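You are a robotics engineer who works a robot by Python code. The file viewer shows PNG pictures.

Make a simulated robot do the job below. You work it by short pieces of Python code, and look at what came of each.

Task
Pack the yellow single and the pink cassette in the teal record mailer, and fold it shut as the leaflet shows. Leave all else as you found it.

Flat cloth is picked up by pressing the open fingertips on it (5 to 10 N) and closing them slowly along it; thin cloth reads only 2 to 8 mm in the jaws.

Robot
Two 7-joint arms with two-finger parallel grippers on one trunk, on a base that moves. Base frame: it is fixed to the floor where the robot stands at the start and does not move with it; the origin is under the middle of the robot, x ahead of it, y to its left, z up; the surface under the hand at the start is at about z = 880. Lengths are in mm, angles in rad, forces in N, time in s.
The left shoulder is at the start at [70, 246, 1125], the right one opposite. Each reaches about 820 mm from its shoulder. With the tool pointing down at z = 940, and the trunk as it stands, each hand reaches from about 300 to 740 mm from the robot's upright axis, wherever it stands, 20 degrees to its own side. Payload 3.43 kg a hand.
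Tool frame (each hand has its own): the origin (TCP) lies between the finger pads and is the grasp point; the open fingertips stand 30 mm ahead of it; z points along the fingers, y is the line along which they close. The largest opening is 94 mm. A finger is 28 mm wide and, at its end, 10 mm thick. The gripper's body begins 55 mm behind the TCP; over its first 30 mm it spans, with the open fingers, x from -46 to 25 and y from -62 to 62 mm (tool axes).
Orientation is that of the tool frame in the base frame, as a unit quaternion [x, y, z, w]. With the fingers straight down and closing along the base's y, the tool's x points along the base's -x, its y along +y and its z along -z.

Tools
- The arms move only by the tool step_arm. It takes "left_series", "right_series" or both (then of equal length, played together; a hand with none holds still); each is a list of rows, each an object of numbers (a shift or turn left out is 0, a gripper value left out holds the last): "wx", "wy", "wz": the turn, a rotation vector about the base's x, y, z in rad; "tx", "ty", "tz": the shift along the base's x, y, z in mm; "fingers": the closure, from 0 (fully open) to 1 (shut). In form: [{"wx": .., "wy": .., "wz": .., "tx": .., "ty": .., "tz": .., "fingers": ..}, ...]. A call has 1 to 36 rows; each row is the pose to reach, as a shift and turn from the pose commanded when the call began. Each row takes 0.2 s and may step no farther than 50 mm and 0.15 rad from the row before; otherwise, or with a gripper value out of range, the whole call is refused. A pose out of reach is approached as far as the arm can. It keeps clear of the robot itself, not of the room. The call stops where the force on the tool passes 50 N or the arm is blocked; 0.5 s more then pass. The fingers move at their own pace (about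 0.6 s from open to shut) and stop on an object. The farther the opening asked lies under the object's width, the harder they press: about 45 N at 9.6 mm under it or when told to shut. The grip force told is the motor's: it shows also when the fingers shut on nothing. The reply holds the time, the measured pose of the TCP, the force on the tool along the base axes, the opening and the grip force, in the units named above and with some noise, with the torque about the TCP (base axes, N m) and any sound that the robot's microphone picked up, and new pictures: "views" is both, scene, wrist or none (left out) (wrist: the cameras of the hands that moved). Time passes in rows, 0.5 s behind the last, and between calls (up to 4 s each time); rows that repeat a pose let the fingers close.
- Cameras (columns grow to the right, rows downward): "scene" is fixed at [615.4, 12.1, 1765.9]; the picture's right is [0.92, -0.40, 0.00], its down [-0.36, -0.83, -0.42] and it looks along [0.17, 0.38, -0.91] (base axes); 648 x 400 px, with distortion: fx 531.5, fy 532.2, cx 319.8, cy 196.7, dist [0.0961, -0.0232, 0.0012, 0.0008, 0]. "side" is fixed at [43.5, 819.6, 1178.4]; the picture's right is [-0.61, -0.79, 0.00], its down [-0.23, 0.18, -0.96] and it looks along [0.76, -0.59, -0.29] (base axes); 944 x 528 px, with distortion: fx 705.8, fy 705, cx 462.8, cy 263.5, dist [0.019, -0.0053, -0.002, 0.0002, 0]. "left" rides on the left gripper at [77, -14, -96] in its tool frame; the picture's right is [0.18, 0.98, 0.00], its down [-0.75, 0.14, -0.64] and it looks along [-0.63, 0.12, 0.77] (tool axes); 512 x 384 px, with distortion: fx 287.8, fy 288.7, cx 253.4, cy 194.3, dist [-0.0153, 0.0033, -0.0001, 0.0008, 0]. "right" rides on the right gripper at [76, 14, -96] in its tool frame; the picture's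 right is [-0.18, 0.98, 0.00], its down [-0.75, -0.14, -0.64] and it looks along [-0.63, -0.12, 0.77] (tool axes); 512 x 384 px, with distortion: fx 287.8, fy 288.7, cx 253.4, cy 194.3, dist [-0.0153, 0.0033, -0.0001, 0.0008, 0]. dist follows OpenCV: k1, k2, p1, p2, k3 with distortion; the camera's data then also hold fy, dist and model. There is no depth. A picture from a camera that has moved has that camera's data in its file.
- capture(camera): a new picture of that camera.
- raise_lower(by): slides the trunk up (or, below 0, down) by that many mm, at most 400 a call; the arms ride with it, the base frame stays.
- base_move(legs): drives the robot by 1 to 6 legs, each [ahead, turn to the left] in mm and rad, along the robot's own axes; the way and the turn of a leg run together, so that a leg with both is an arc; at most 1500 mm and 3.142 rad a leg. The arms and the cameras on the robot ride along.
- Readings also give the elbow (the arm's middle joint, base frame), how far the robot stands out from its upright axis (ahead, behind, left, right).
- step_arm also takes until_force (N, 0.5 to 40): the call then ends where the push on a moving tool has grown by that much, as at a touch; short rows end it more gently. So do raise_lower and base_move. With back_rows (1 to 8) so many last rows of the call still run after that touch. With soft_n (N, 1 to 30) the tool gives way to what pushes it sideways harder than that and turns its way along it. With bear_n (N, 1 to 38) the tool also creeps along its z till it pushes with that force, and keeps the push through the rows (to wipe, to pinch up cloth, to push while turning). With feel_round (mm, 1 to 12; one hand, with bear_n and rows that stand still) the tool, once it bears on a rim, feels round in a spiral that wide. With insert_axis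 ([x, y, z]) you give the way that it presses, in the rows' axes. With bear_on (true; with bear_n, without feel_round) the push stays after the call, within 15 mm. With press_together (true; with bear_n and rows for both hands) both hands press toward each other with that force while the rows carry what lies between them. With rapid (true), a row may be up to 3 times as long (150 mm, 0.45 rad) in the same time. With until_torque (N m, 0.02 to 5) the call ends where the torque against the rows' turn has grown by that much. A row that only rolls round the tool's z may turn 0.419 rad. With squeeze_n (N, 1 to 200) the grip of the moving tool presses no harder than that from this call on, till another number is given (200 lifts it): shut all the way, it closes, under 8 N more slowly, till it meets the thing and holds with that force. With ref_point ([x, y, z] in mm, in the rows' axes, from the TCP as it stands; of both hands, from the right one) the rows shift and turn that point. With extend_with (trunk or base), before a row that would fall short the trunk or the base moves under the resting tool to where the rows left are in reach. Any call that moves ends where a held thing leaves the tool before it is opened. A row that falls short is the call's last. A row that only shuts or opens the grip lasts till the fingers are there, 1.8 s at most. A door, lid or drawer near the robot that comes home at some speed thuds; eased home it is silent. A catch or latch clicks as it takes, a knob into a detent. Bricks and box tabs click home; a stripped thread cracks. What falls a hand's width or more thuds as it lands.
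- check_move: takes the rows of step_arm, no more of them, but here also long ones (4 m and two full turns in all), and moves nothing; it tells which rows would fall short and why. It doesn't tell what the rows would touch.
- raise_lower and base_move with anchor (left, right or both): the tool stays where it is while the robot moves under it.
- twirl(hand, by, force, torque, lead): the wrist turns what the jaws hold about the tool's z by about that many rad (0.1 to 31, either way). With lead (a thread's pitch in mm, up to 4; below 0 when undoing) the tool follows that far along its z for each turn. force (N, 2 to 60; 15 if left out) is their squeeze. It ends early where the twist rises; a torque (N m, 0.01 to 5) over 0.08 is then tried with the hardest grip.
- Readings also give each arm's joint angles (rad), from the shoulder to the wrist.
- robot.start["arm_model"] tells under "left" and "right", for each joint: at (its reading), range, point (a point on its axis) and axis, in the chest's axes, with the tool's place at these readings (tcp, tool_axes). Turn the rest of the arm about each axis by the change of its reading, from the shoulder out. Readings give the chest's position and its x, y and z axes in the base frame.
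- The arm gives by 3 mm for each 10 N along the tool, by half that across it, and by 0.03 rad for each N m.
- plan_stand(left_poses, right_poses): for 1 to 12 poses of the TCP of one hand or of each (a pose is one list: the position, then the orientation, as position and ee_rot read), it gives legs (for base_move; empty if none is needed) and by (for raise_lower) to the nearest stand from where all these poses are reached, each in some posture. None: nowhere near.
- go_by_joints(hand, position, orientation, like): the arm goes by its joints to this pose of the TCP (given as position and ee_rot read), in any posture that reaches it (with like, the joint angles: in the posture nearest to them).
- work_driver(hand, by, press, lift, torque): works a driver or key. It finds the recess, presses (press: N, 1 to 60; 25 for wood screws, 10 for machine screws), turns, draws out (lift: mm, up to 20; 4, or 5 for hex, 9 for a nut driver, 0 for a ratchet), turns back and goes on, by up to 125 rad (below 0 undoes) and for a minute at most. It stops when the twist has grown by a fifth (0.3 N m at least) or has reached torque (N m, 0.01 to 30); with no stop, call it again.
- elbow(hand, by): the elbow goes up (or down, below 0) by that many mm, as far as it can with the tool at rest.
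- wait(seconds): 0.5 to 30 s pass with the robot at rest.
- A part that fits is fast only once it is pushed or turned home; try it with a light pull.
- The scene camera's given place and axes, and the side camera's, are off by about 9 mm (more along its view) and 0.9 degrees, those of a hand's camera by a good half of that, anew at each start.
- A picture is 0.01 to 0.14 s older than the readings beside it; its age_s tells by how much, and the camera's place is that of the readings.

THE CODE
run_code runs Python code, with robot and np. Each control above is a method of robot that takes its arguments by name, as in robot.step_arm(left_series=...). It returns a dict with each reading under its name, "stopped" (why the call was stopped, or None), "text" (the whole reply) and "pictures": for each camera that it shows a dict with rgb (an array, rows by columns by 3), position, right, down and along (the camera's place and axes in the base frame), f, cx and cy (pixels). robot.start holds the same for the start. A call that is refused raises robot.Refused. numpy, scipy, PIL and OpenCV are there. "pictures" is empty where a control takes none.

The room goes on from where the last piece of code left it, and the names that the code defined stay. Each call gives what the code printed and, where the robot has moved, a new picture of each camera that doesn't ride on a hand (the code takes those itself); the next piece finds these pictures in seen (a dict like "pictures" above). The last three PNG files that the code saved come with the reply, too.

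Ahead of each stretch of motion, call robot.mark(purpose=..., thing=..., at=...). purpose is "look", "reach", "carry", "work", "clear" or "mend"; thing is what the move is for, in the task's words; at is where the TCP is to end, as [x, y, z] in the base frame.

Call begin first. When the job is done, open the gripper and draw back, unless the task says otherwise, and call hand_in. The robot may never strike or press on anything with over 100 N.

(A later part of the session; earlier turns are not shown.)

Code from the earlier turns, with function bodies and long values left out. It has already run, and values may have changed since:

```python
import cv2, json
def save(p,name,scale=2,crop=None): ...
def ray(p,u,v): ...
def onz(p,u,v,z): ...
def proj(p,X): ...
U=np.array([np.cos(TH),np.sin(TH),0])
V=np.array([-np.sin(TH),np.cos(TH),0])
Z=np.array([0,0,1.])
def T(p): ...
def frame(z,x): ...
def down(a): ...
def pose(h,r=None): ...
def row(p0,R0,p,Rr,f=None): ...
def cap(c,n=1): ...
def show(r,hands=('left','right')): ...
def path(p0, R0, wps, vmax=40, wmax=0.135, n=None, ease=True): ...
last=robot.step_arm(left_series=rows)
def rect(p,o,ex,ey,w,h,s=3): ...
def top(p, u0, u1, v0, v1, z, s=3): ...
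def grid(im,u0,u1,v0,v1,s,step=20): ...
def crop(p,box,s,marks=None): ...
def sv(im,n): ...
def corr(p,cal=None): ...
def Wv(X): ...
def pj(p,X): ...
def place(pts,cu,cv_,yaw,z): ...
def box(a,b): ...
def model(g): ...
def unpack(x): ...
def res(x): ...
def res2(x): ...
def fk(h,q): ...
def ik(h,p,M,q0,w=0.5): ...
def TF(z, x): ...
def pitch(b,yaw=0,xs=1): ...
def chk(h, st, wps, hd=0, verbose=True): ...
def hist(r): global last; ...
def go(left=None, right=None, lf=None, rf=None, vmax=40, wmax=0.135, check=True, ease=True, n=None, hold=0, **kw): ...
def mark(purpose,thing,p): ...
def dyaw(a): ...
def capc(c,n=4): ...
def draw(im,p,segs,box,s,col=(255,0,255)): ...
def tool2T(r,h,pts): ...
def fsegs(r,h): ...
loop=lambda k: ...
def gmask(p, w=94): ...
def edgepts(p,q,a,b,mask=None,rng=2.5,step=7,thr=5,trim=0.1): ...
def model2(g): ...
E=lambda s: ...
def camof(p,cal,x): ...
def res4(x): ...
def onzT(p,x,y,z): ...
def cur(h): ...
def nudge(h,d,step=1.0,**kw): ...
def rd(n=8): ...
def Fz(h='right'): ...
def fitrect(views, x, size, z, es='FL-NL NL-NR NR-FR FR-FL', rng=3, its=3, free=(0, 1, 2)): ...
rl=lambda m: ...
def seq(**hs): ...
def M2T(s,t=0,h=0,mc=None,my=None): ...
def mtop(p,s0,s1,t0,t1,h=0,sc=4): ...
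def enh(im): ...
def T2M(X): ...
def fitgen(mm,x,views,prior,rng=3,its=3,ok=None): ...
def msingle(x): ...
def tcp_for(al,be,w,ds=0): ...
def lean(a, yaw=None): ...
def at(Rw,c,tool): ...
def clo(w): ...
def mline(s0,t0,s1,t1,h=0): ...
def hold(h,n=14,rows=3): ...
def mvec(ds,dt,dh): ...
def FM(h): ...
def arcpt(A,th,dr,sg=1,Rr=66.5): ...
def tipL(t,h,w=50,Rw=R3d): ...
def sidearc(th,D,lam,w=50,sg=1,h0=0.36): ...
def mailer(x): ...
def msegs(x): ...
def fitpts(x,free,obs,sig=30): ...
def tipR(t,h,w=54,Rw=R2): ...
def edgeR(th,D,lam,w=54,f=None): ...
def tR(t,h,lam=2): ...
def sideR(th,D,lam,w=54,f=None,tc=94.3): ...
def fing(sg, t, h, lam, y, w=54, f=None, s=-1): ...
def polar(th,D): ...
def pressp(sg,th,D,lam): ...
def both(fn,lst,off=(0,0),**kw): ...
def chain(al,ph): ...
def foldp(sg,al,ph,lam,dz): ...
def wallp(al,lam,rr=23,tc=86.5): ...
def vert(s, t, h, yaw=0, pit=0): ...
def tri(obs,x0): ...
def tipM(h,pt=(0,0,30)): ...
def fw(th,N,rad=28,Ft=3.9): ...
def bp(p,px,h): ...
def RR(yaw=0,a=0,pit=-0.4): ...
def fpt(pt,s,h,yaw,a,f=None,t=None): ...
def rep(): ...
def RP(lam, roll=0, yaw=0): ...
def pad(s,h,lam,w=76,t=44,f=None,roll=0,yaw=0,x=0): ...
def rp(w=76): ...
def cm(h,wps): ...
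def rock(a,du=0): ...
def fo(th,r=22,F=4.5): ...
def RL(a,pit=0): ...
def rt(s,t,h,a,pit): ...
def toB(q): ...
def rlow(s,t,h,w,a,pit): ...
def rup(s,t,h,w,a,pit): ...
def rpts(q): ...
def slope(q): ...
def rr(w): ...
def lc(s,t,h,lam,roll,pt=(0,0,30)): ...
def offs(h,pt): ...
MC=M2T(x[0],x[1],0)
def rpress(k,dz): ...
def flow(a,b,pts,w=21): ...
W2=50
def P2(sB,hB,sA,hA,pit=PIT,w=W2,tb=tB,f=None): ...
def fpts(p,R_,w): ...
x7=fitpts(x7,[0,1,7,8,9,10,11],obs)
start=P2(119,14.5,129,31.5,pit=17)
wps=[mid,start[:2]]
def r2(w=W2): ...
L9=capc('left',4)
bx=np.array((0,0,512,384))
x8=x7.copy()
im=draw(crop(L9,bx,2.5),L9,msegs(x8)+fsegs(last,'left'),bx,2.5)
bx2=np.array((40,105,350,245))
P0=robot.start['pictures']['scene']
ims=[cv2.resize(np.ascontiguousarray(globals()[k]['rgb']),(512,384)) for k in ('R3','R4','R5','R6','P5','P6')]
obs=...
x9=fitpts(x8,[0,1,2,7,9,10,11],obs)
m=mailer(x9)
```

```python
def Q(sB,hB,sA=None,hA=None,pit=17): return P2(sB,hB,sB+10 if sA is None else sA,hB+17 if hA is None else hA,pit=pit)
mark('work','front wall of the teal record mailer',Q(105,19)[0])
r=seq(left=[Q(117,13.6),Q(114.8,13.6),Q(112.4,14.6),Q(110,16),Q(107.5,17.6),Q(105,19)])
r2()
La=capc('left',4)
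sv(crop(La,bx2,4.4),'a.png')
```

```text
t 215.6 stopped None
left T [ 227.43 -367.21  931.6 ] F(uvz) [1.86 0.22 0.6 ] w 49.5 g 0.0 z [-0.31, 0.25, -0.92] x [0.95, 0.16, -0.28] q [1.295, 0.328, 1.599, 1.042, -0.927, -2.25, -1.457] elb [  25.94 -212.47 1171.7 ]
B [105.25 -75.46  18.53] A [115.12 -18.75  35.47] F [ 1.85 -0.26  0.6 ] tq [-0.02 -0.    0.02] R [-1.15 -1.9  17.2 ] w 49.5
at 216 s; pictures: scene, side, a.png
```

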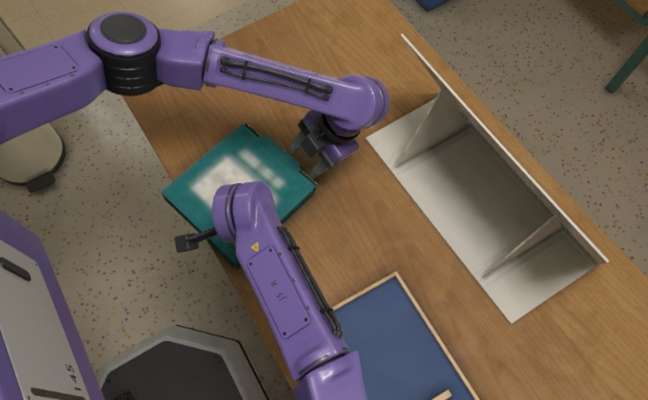

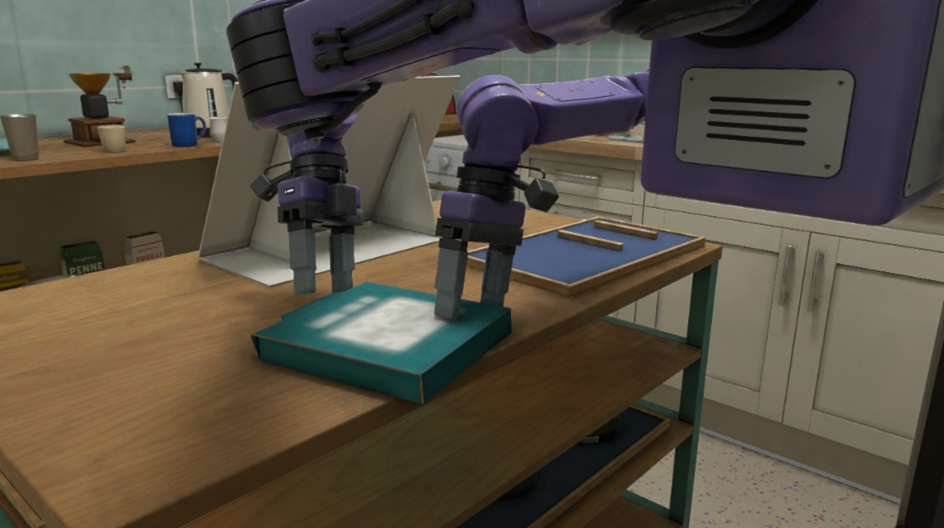

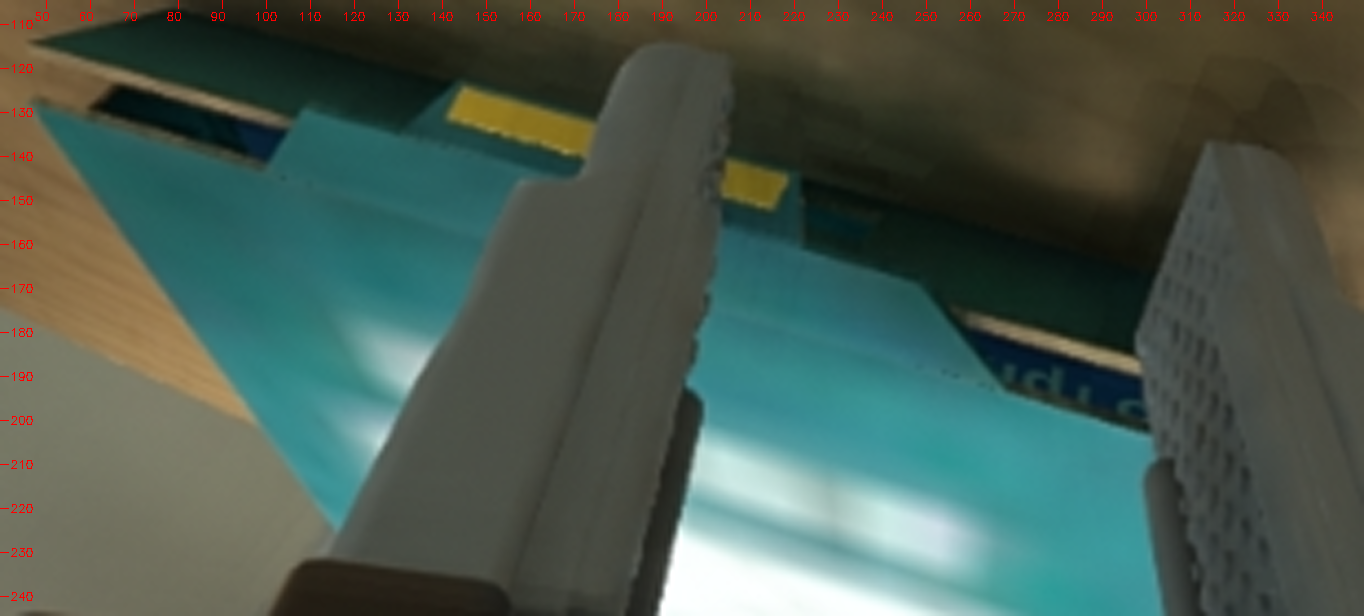

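```python
mark('work','front wall of the teal record mailer',Q(98.3,20.2)[0])
r=seq(left=[Q(102.6,19.6),Q(100.3,20),Q(98.3,20.2,108.8,35.5)])
r2()
Lb=capc('left',4);Db=capc('side',4)
bx2=np.array((30,85,350,225))
sv(crop(Lb,bx2,4.2),'a.png')
sv(crop(Db,(235,260,385,380),8),'b.png')
```

```text
t 216.6 stopped None
left T [ 221.05 -369.14  931.5 ] F(uvz) [ 2.28 -0.96 -0.7 ] w 49.8 g 0.4 z [-0.31, 0.22, -0.93] x [0.95, 0.14, -0.28] q [1.269, 0.365, 1.637, 1.103, -0.944, -2.243, -1.452] elb [  26.17 -205.83 1170.6 ]
B [ 98.18 -76.37  19.2 ] A [108.74 -19.32  34.5 ] F [ 1.96 -1.51 -0.7 ] tq [-0.06 -0.08  0.06] R [ 0.21 -1.51 17.  ] w 49.8
at 217 s; pictures: scene, side, a.png, b.png
```

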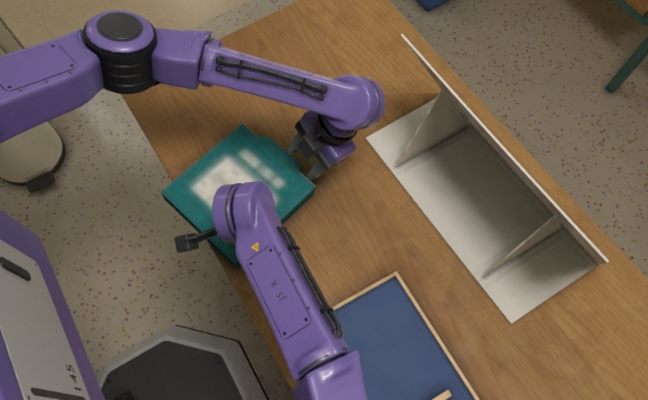

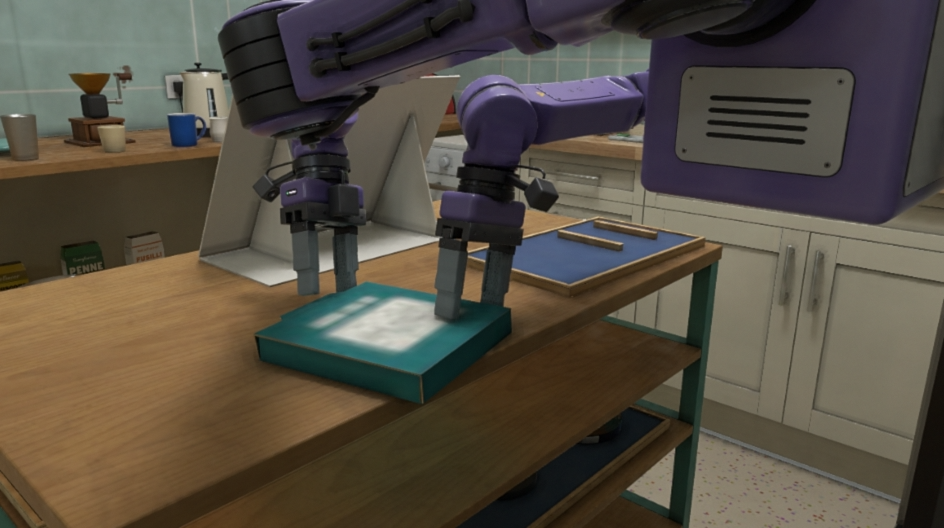

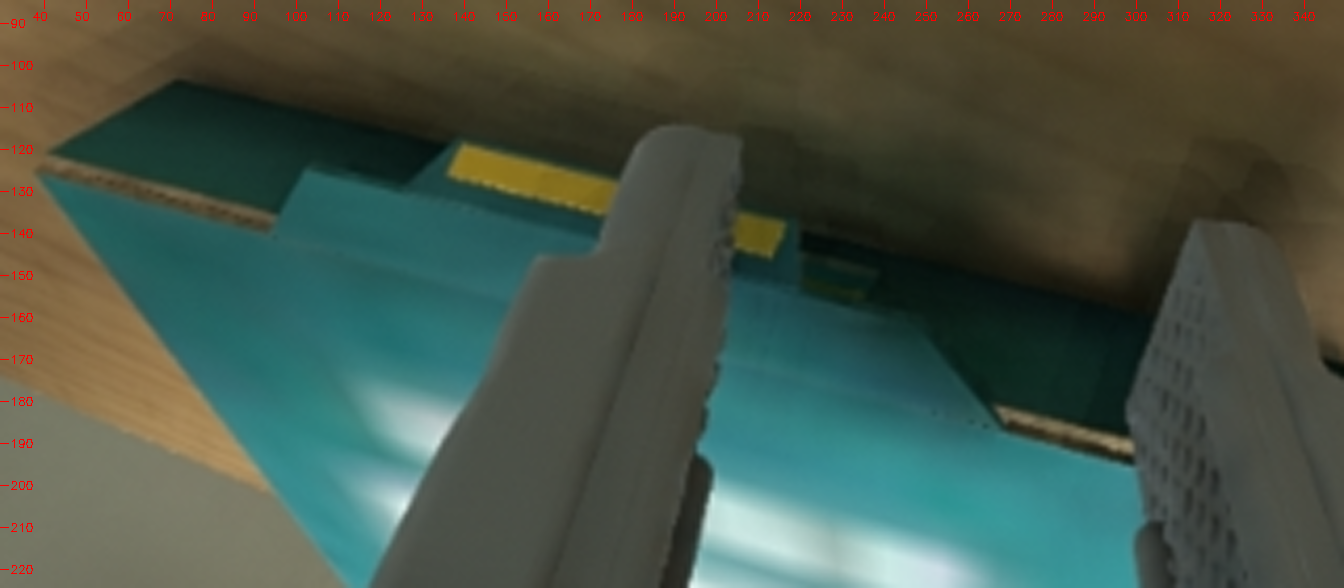

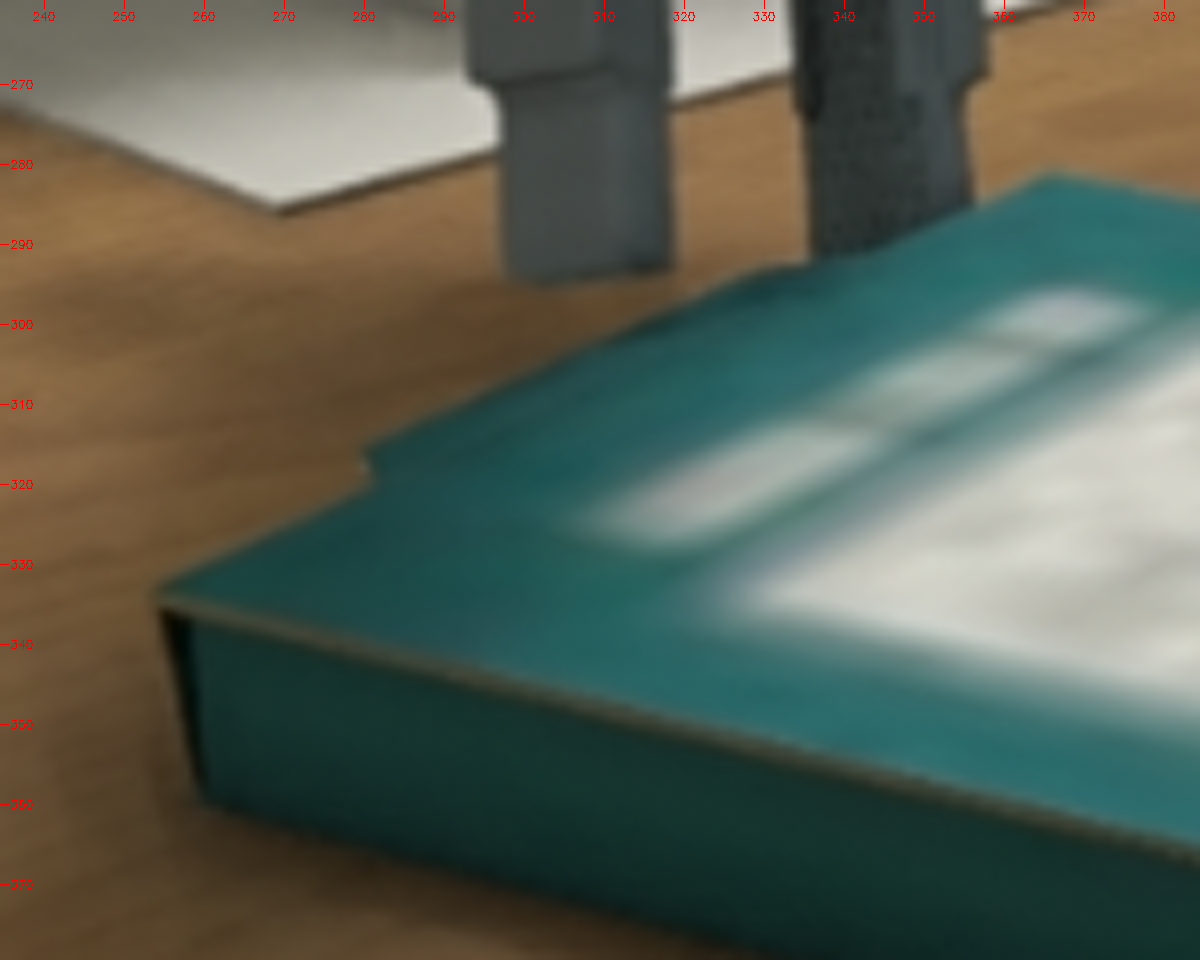

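```python
xb=x9.copy();xb[7]=80
obs=[(Lb,{'dL':(38.5,126),'lL':(102.5,124.5),'l0L':(94.5,140),'lR':(247.5,160),'l0R':(268,186.5),'tL':(137.5,118),'tR':(220,137.5),'t0L':(125.5,129.5),'t0R':(220.5,153),'fL':(40,123)})]
xb=fitpts(xb,[0,1,2,7,9,10,11],obs)
m=mailer(xb)
for k in('l0R','lR','tR','fR','bFR','s1R','s2R'):print(k,T2M(m[k]))
im=draw(crop(Lb,bx2,4.2),Lb,msegs(xb)+fsegs(last,'left'),bx2,4.2);sv(im,'a.png')
b3=np.array((235,260,385,380));sv(draw(crop(Db,b3,8),Db,msegs(xb)+fsegs(last,'left'),b3,8),'b.png')
# slot and wall foot, as points on the wall's outer plane
for n,px in(('foot L',(72,103.5)),('slot low R',(238.5,148.5)),('slot low R2',(238.5,150.5))):
    print(n,[bp(Lb,px,h).round(1).tolist() for h in(-2,0,4,6,8)])
```

```text
x [-2.27  1.02 -0.07 93.   75.   90.   70.   75.6  90.5  89.76  3.93 70.  ] res [-1.2 -0.1 -0.8 -0.2  0.6  0.8  1.5  0.4  0.1 -0.9  1.1  0.  -0.4 -0.6  1.2  0.9 -1.4  0.  -1.   0.3]
l0R [ 99.41 -53.11  27.3 ]
lR [114.09 -42.12  26.22]
tR [116.56 -23.13  17.56]
fR [101.07 -94.41  26.32]
bFR [ 94.11 -94.4   -0.8 ]
s1R [ 95.81 -29.1    5.5 ]
s2R [ 98.49 -29.1   15.96]
foot L [[95.8, 97.1, -2.0], [97.9, 94.3, 0.0], [102.0, 88.7, 4.0], [104.0, 85.9, 6.0], [106.1, 83.0, 8.0]]
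slot low R [[90.5, -25.6, -2.0], [92.6, -26.4, 0.0], [96.9, -28.0, 4.0], [99.0, -28.8, 6.0], [101.2, -29.6, 8.0]]
slot low R2 [[88.7, -25.6, -2.0], [90.9, -26.4, 0.0], [95.2, -28.0, 4.0], [97.4, -28.8, 6.0], [99.5, -29.5, 8.0]]
at 217 s; pictures: a.png, b.png
```

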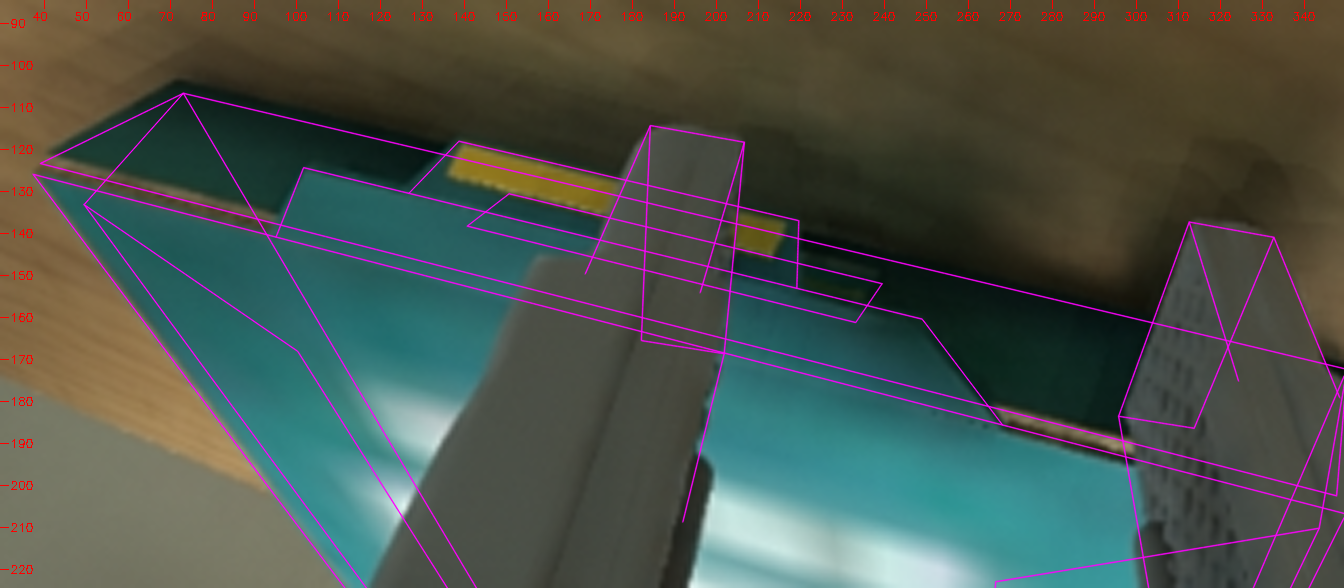

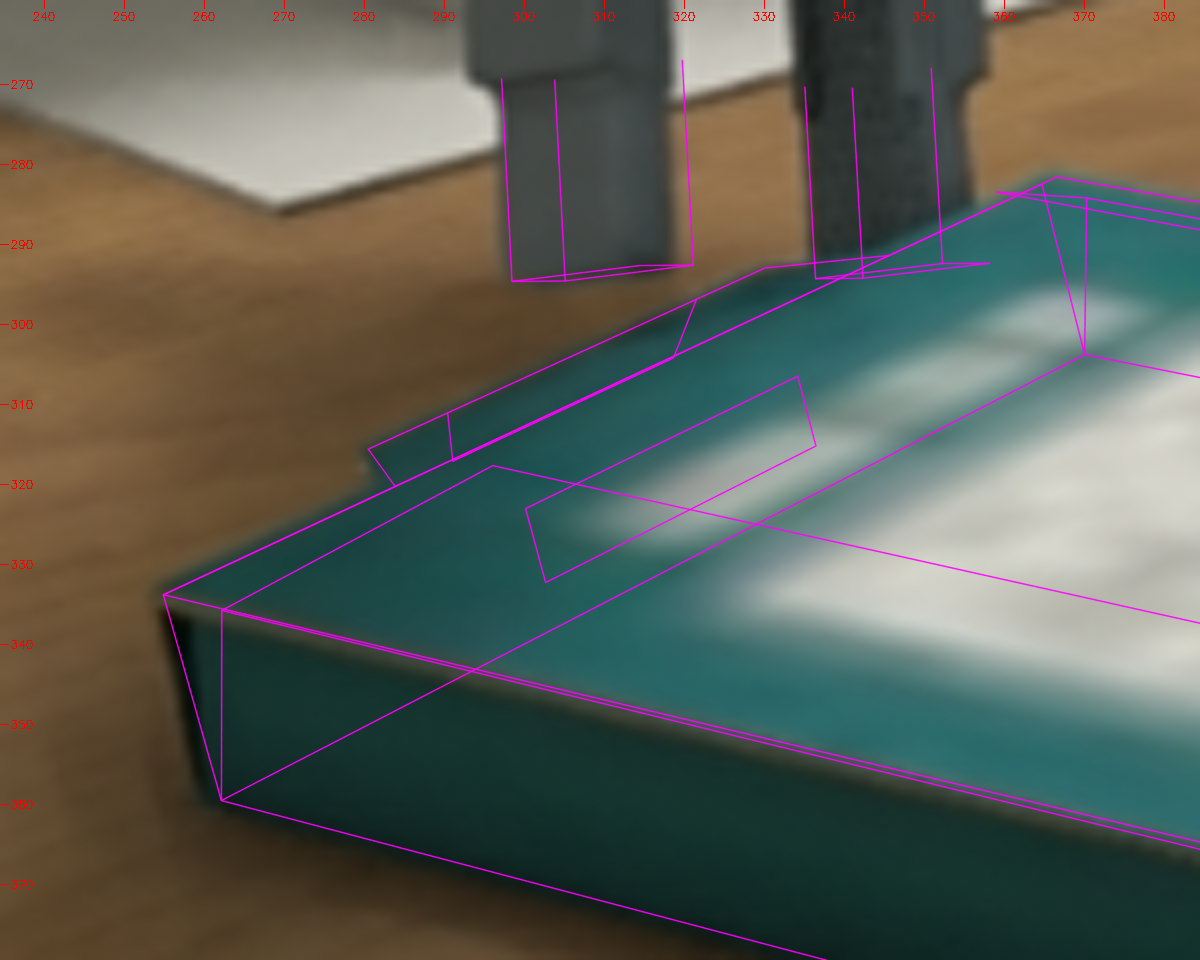

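```python
mark('work','lock flap of the teal record mailer',Q(95.8,21.8,105,19.5)[0])
r=seq(left=[Q(97.6,22,109.4,32),Q(97.0,23,109.6,28),Q(96.8,22.5,108.9,24.8),Q(96.4,21.8,107.5,22.2),Q(95.8,21.8,105,19.5)])
r2()
Lc=capc('left',4);Dc=capc('side',4)
bx2=np.array((10,85,350,235))
xc=xb.copy();xc[7]=83;xc[10]=45
sv(np.vstack([crop(Lc,bx2,4),draw(crop(Lc,bx2,4),Lc,msegs(xc)+fsegs(last,'left'),bx2,4)]),'a.png')
sv(crop(Dc,(235,260,385,380),8),'b.png')
```

```text
t 217.9 stopped None
left T [ 219.9  -360.97  927.  ] F(uvz) [5.83 0.4  5.4 ] w 49.4 g 0.1 z [-0.28, -0.06, -0.96] x [0.96, 0.08, -0.29] q [1.159, 0.527, 1.81, 1.23, -1.004, -2.032, -1.677] elb [   2.58 -155.47 1150.6 ]
B [ 98.28 -76.87  23.99] A [108.09 -17.71  21.88] F [ 5.75 -1.08  5.4 ] tq [ 0.11 -0.03 -0.1 ] R [-0.08 -0.94 17.6 ] w 49.4
at 218 s; pictures: scene, side, a.png, b.png
```

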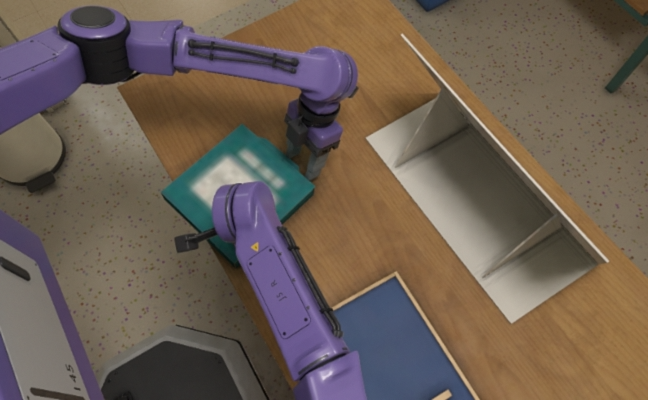

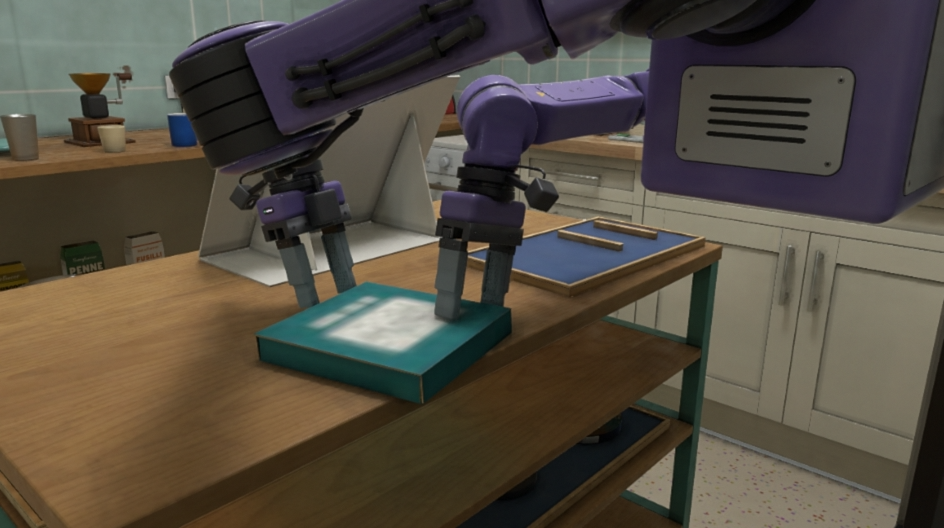

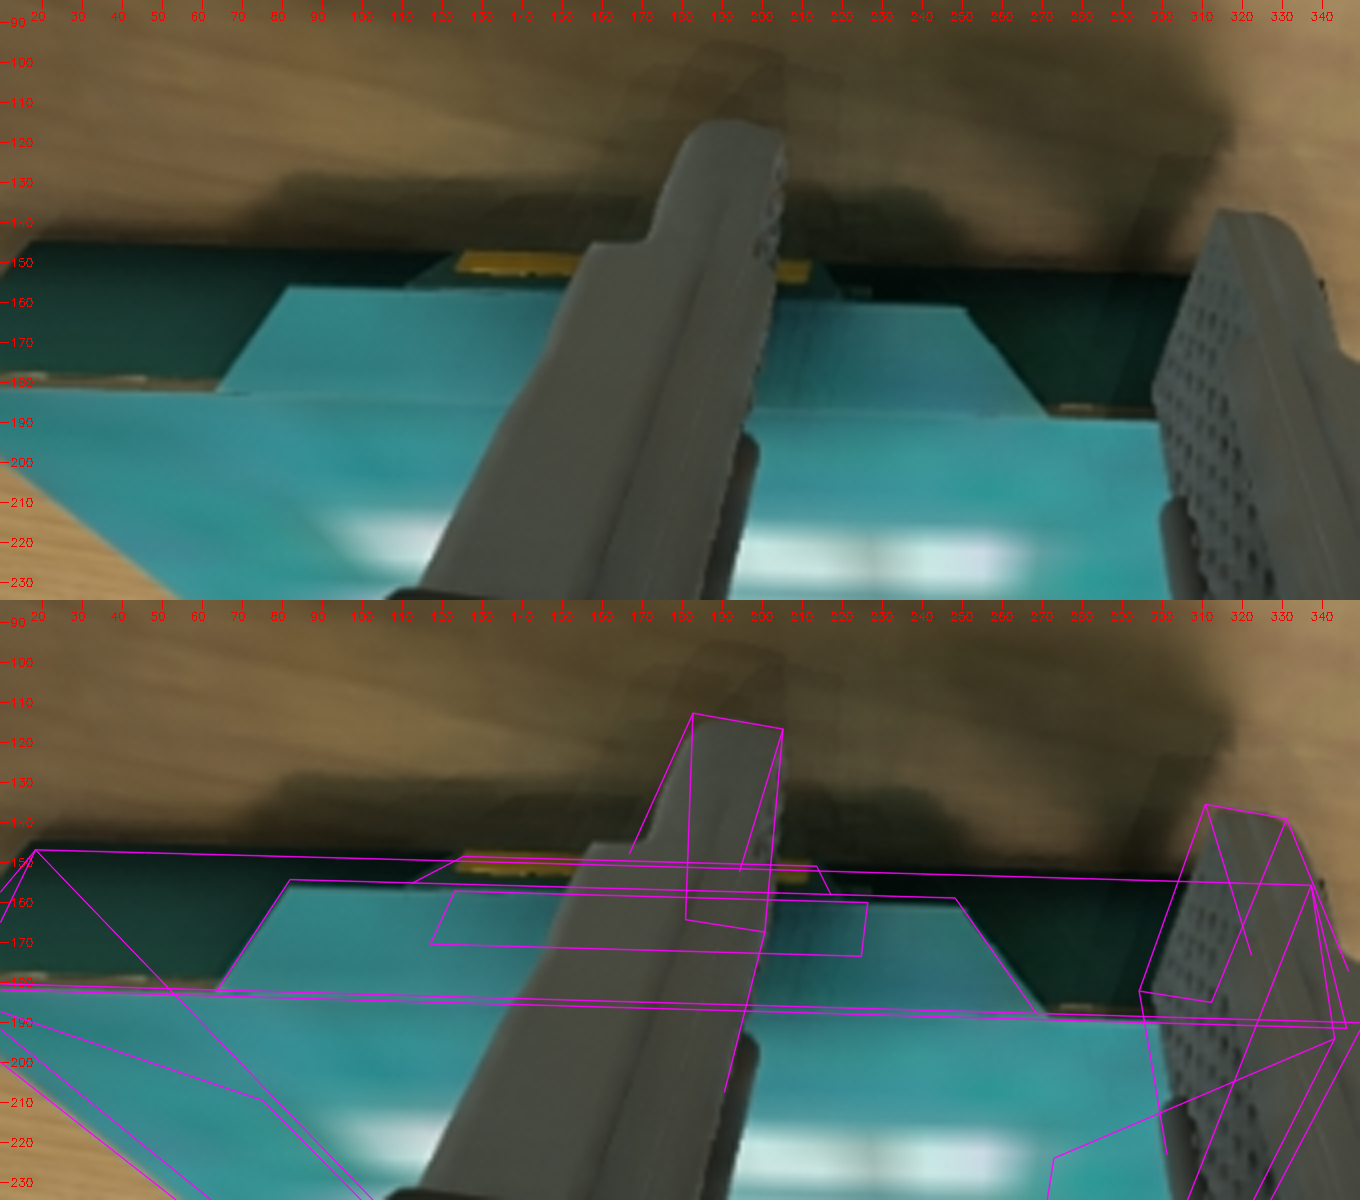

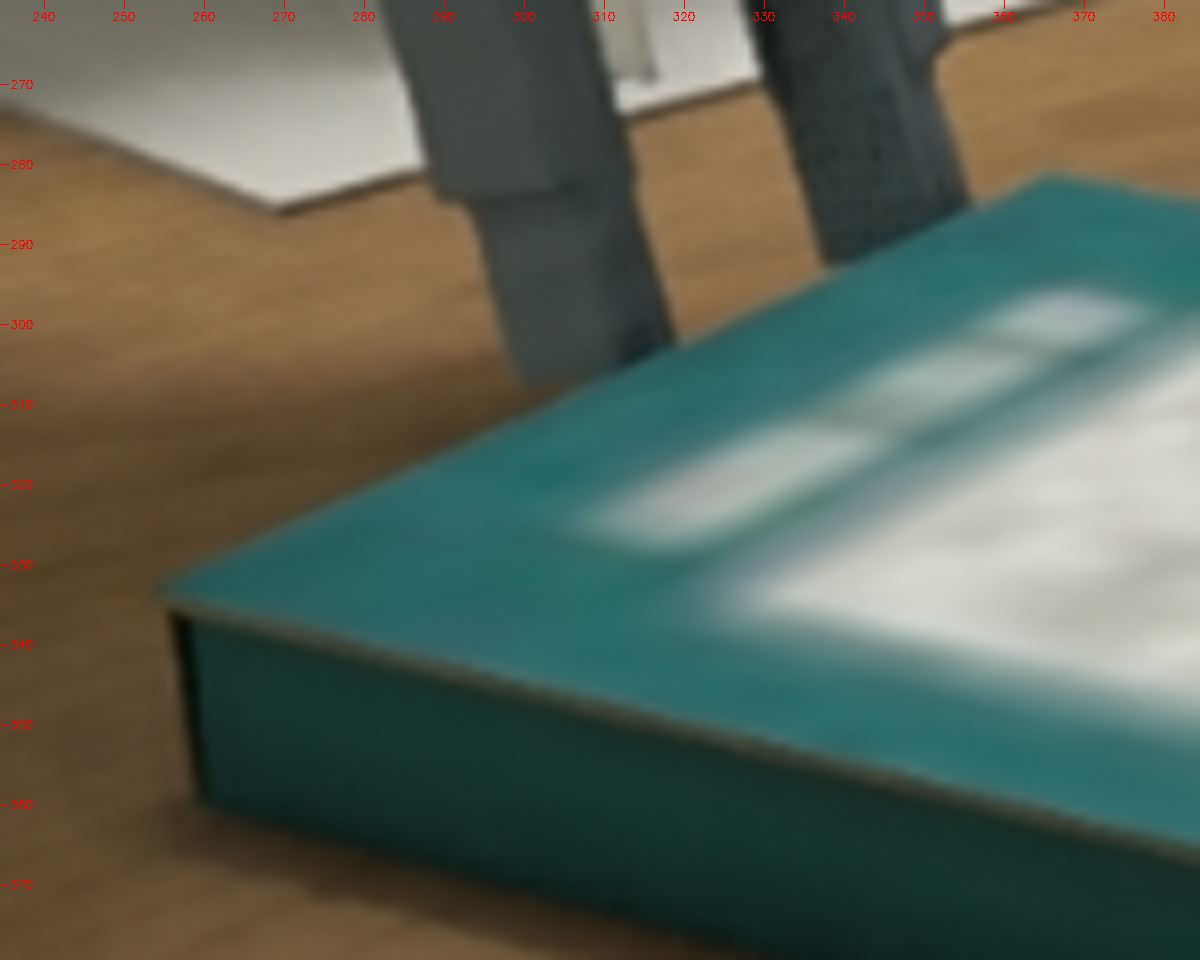

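```python
mark('work','lock flap of the teal record mailer',Q(94.8,22.3,97.8,16.2)[0])
r=seq(left=[Q(95.4,21.9,103.2,17.9),Q(95.1,22,101.3,16.8),Q(94.9,22.2,99.5,16.3),Q(94.8,22.3,97.8,16.2)])
r2()
Ld=capc('left',4);Dd=capc('side',4)
bx2=np.array((10,105,350,255))
xd=xc.copy();xd[7]=84;xd[10]=78
sv(np.vstack([crop(Ld,bx2,4),draw(crop(Ld,bx2,4),Ld,msegs(xd)+fsegs(last,'left'),bx2,4)]),'a.png')
```

```text
t 219.2 stopped None
left T [ 214.69 -356.1   924.  ] F(uvz) [10.1   2.47  1.7 ] w 49.5 g 0.4 z [-0.25, -0.15, -0.96] x [0.95, 0.16, -0.28] q [1.119, 0.602, 1.84, 1.306, -1.021, -1.922, -1.658] elb [  -6.92 -135.97 1145.7 ]
  >> heard: click, click
B [ 98.08 -75.12  23.32] A [101.58 -15.55  17.12] F [10.4  -0.16  1.7 ] tq [ 0.04 -0.25 -0.24] R [-3.17 -1.78 18.9 ] w 49.5
at 219 s; pictures: scene, side, a.png
```

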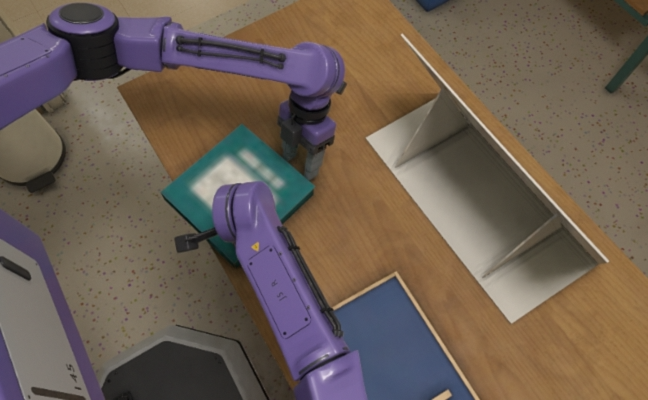

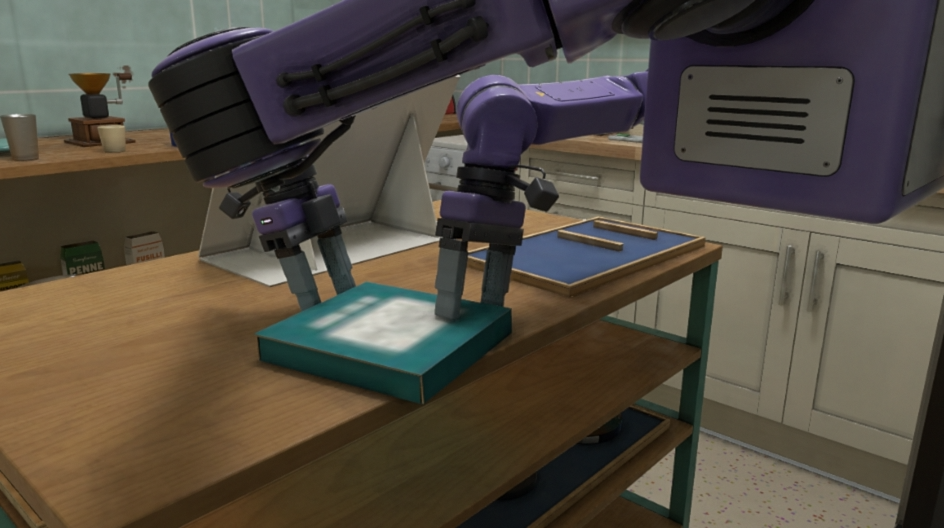

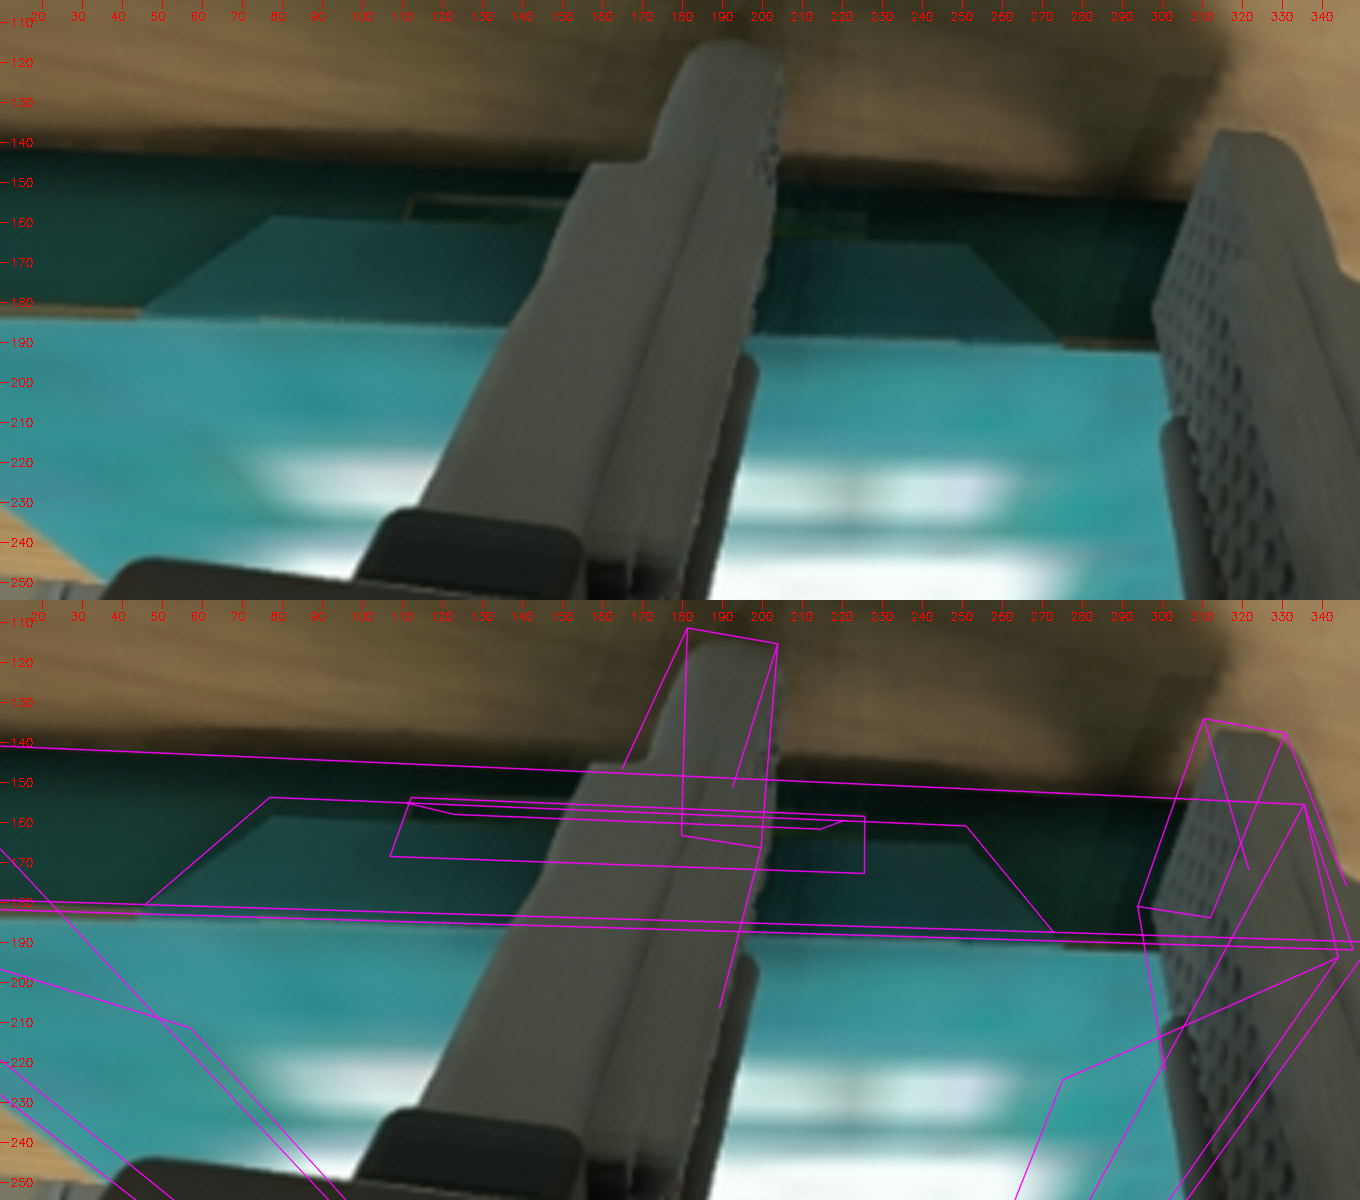

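```python
mark('work','lock flap of the teal record mailer',Q(95,22.3,93,16.6)[0])
r=seq(left=[Q(94.8,22.3,96,16.2),Q(94.8,22.3,94.3,16.4),Q(94.8,22.3,92.8,16.6)])
r2()
Le=capc('left',4)
sv(np.vstack([crop(Ld,bx2,4),crop(Le,bx2,4)]),'a.png')
```

```text
t 220.2 stopped None
left T [ 212.49 -354.04  923.3 ] F(uvz) [11.23  3.2  -0.1 ] w 49.5 g 0.0 z [-0.24, -0.16, -0.96] x [0.93, 0.23, -0.27] q [1.121, 0.623, 1.827, 1.333, -1.03, -1.888, -1.59] elb [ -15.3 -130.  1147. ]
B [ 99.35 -74.14  22.3 ] A [ 98.26 -14.42  16.55] F [11.67  0.26 -0.1 ] tq [-0.04 -0.33 -0.33] R [-4.88 -1.69 19.6 ] w 49.5
at 220 s; pictures: scene, side, a.png
```

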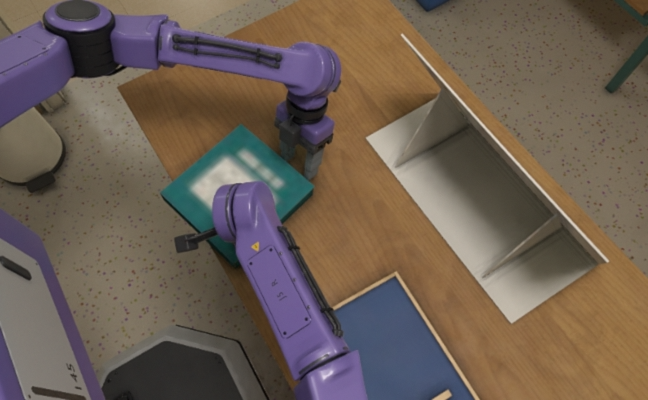

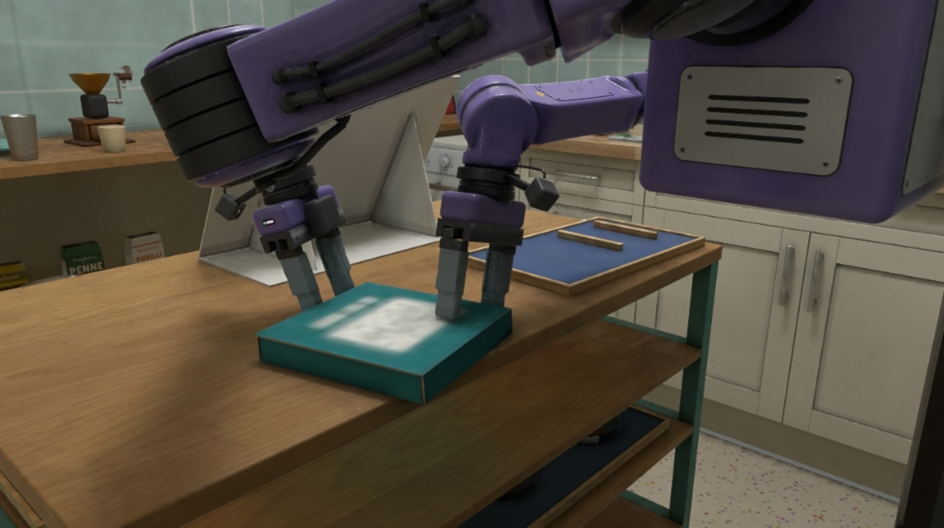

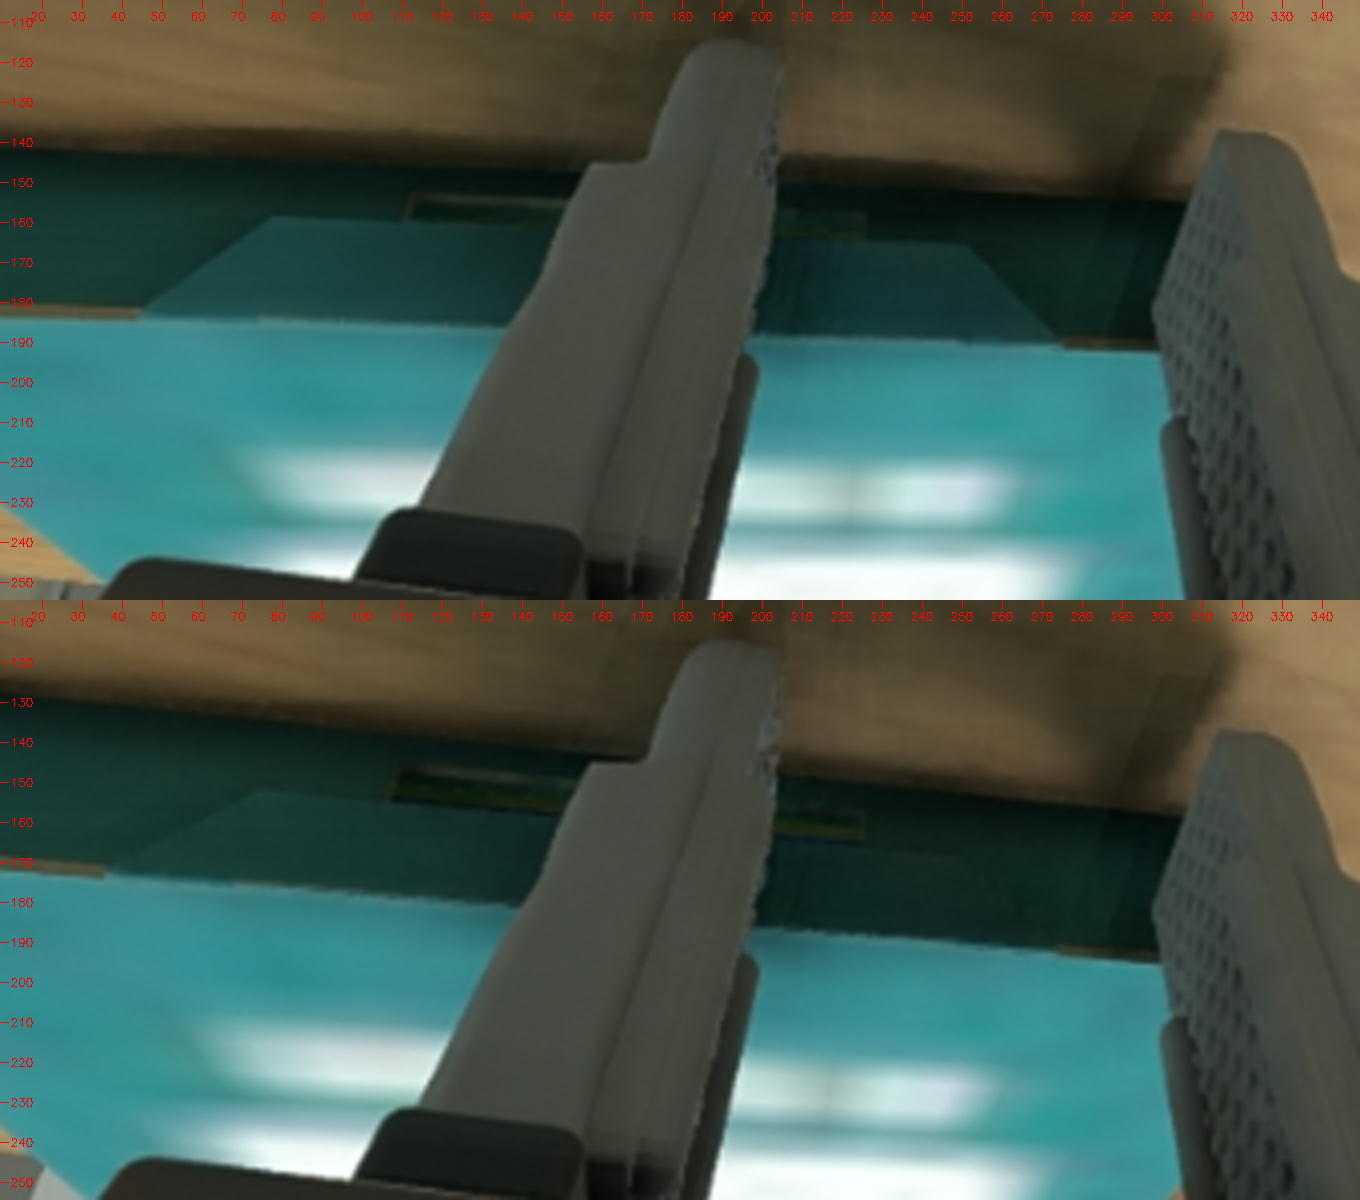

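```python
mark('clear','lock flap of the teal record mailer',Q(116,25,115,21)[0])
r=seq(left=[Q(97.5,22.3,96,16.6),Q(101,22.3,100,16.8),Q(107,23,106,18),Q(116,25,115,21)])
r2()
Lf=capc('left',4);Df=capc('side',4)
sv(np.vstack([crop(Le,bx2,4),crop(Lf,(10,125,350,275),4)]),'a.png')
sv(crop(Df,(225,260,530,420),4),'b.png')
```

```text
t 221.6 stopped None
left T [ 228.   -351.91  926.9 ] F(uvz) [ 0.48 -0.18 -0.5 ] w 49.4 g 0.1 z [-0.26, -0.14, -0.96] x [0.93, 0.23, -0.29] q [1.145, 0.56, 1.834, 1.213, -1.007, -1.951, -1.611] elb [  -4.36 -144.16 1147.8 ]
B [114.37 -75.31  25.24] A [113.69 -15.47  20.94] F [ 0.42 -0.29 -0.5 ] tq [ 0.02  0.04 -0.01] R [-2.37 -0.93 17.7 ] w 49.4
at 222 s; pictures: scene, side, a.png, b.png
```

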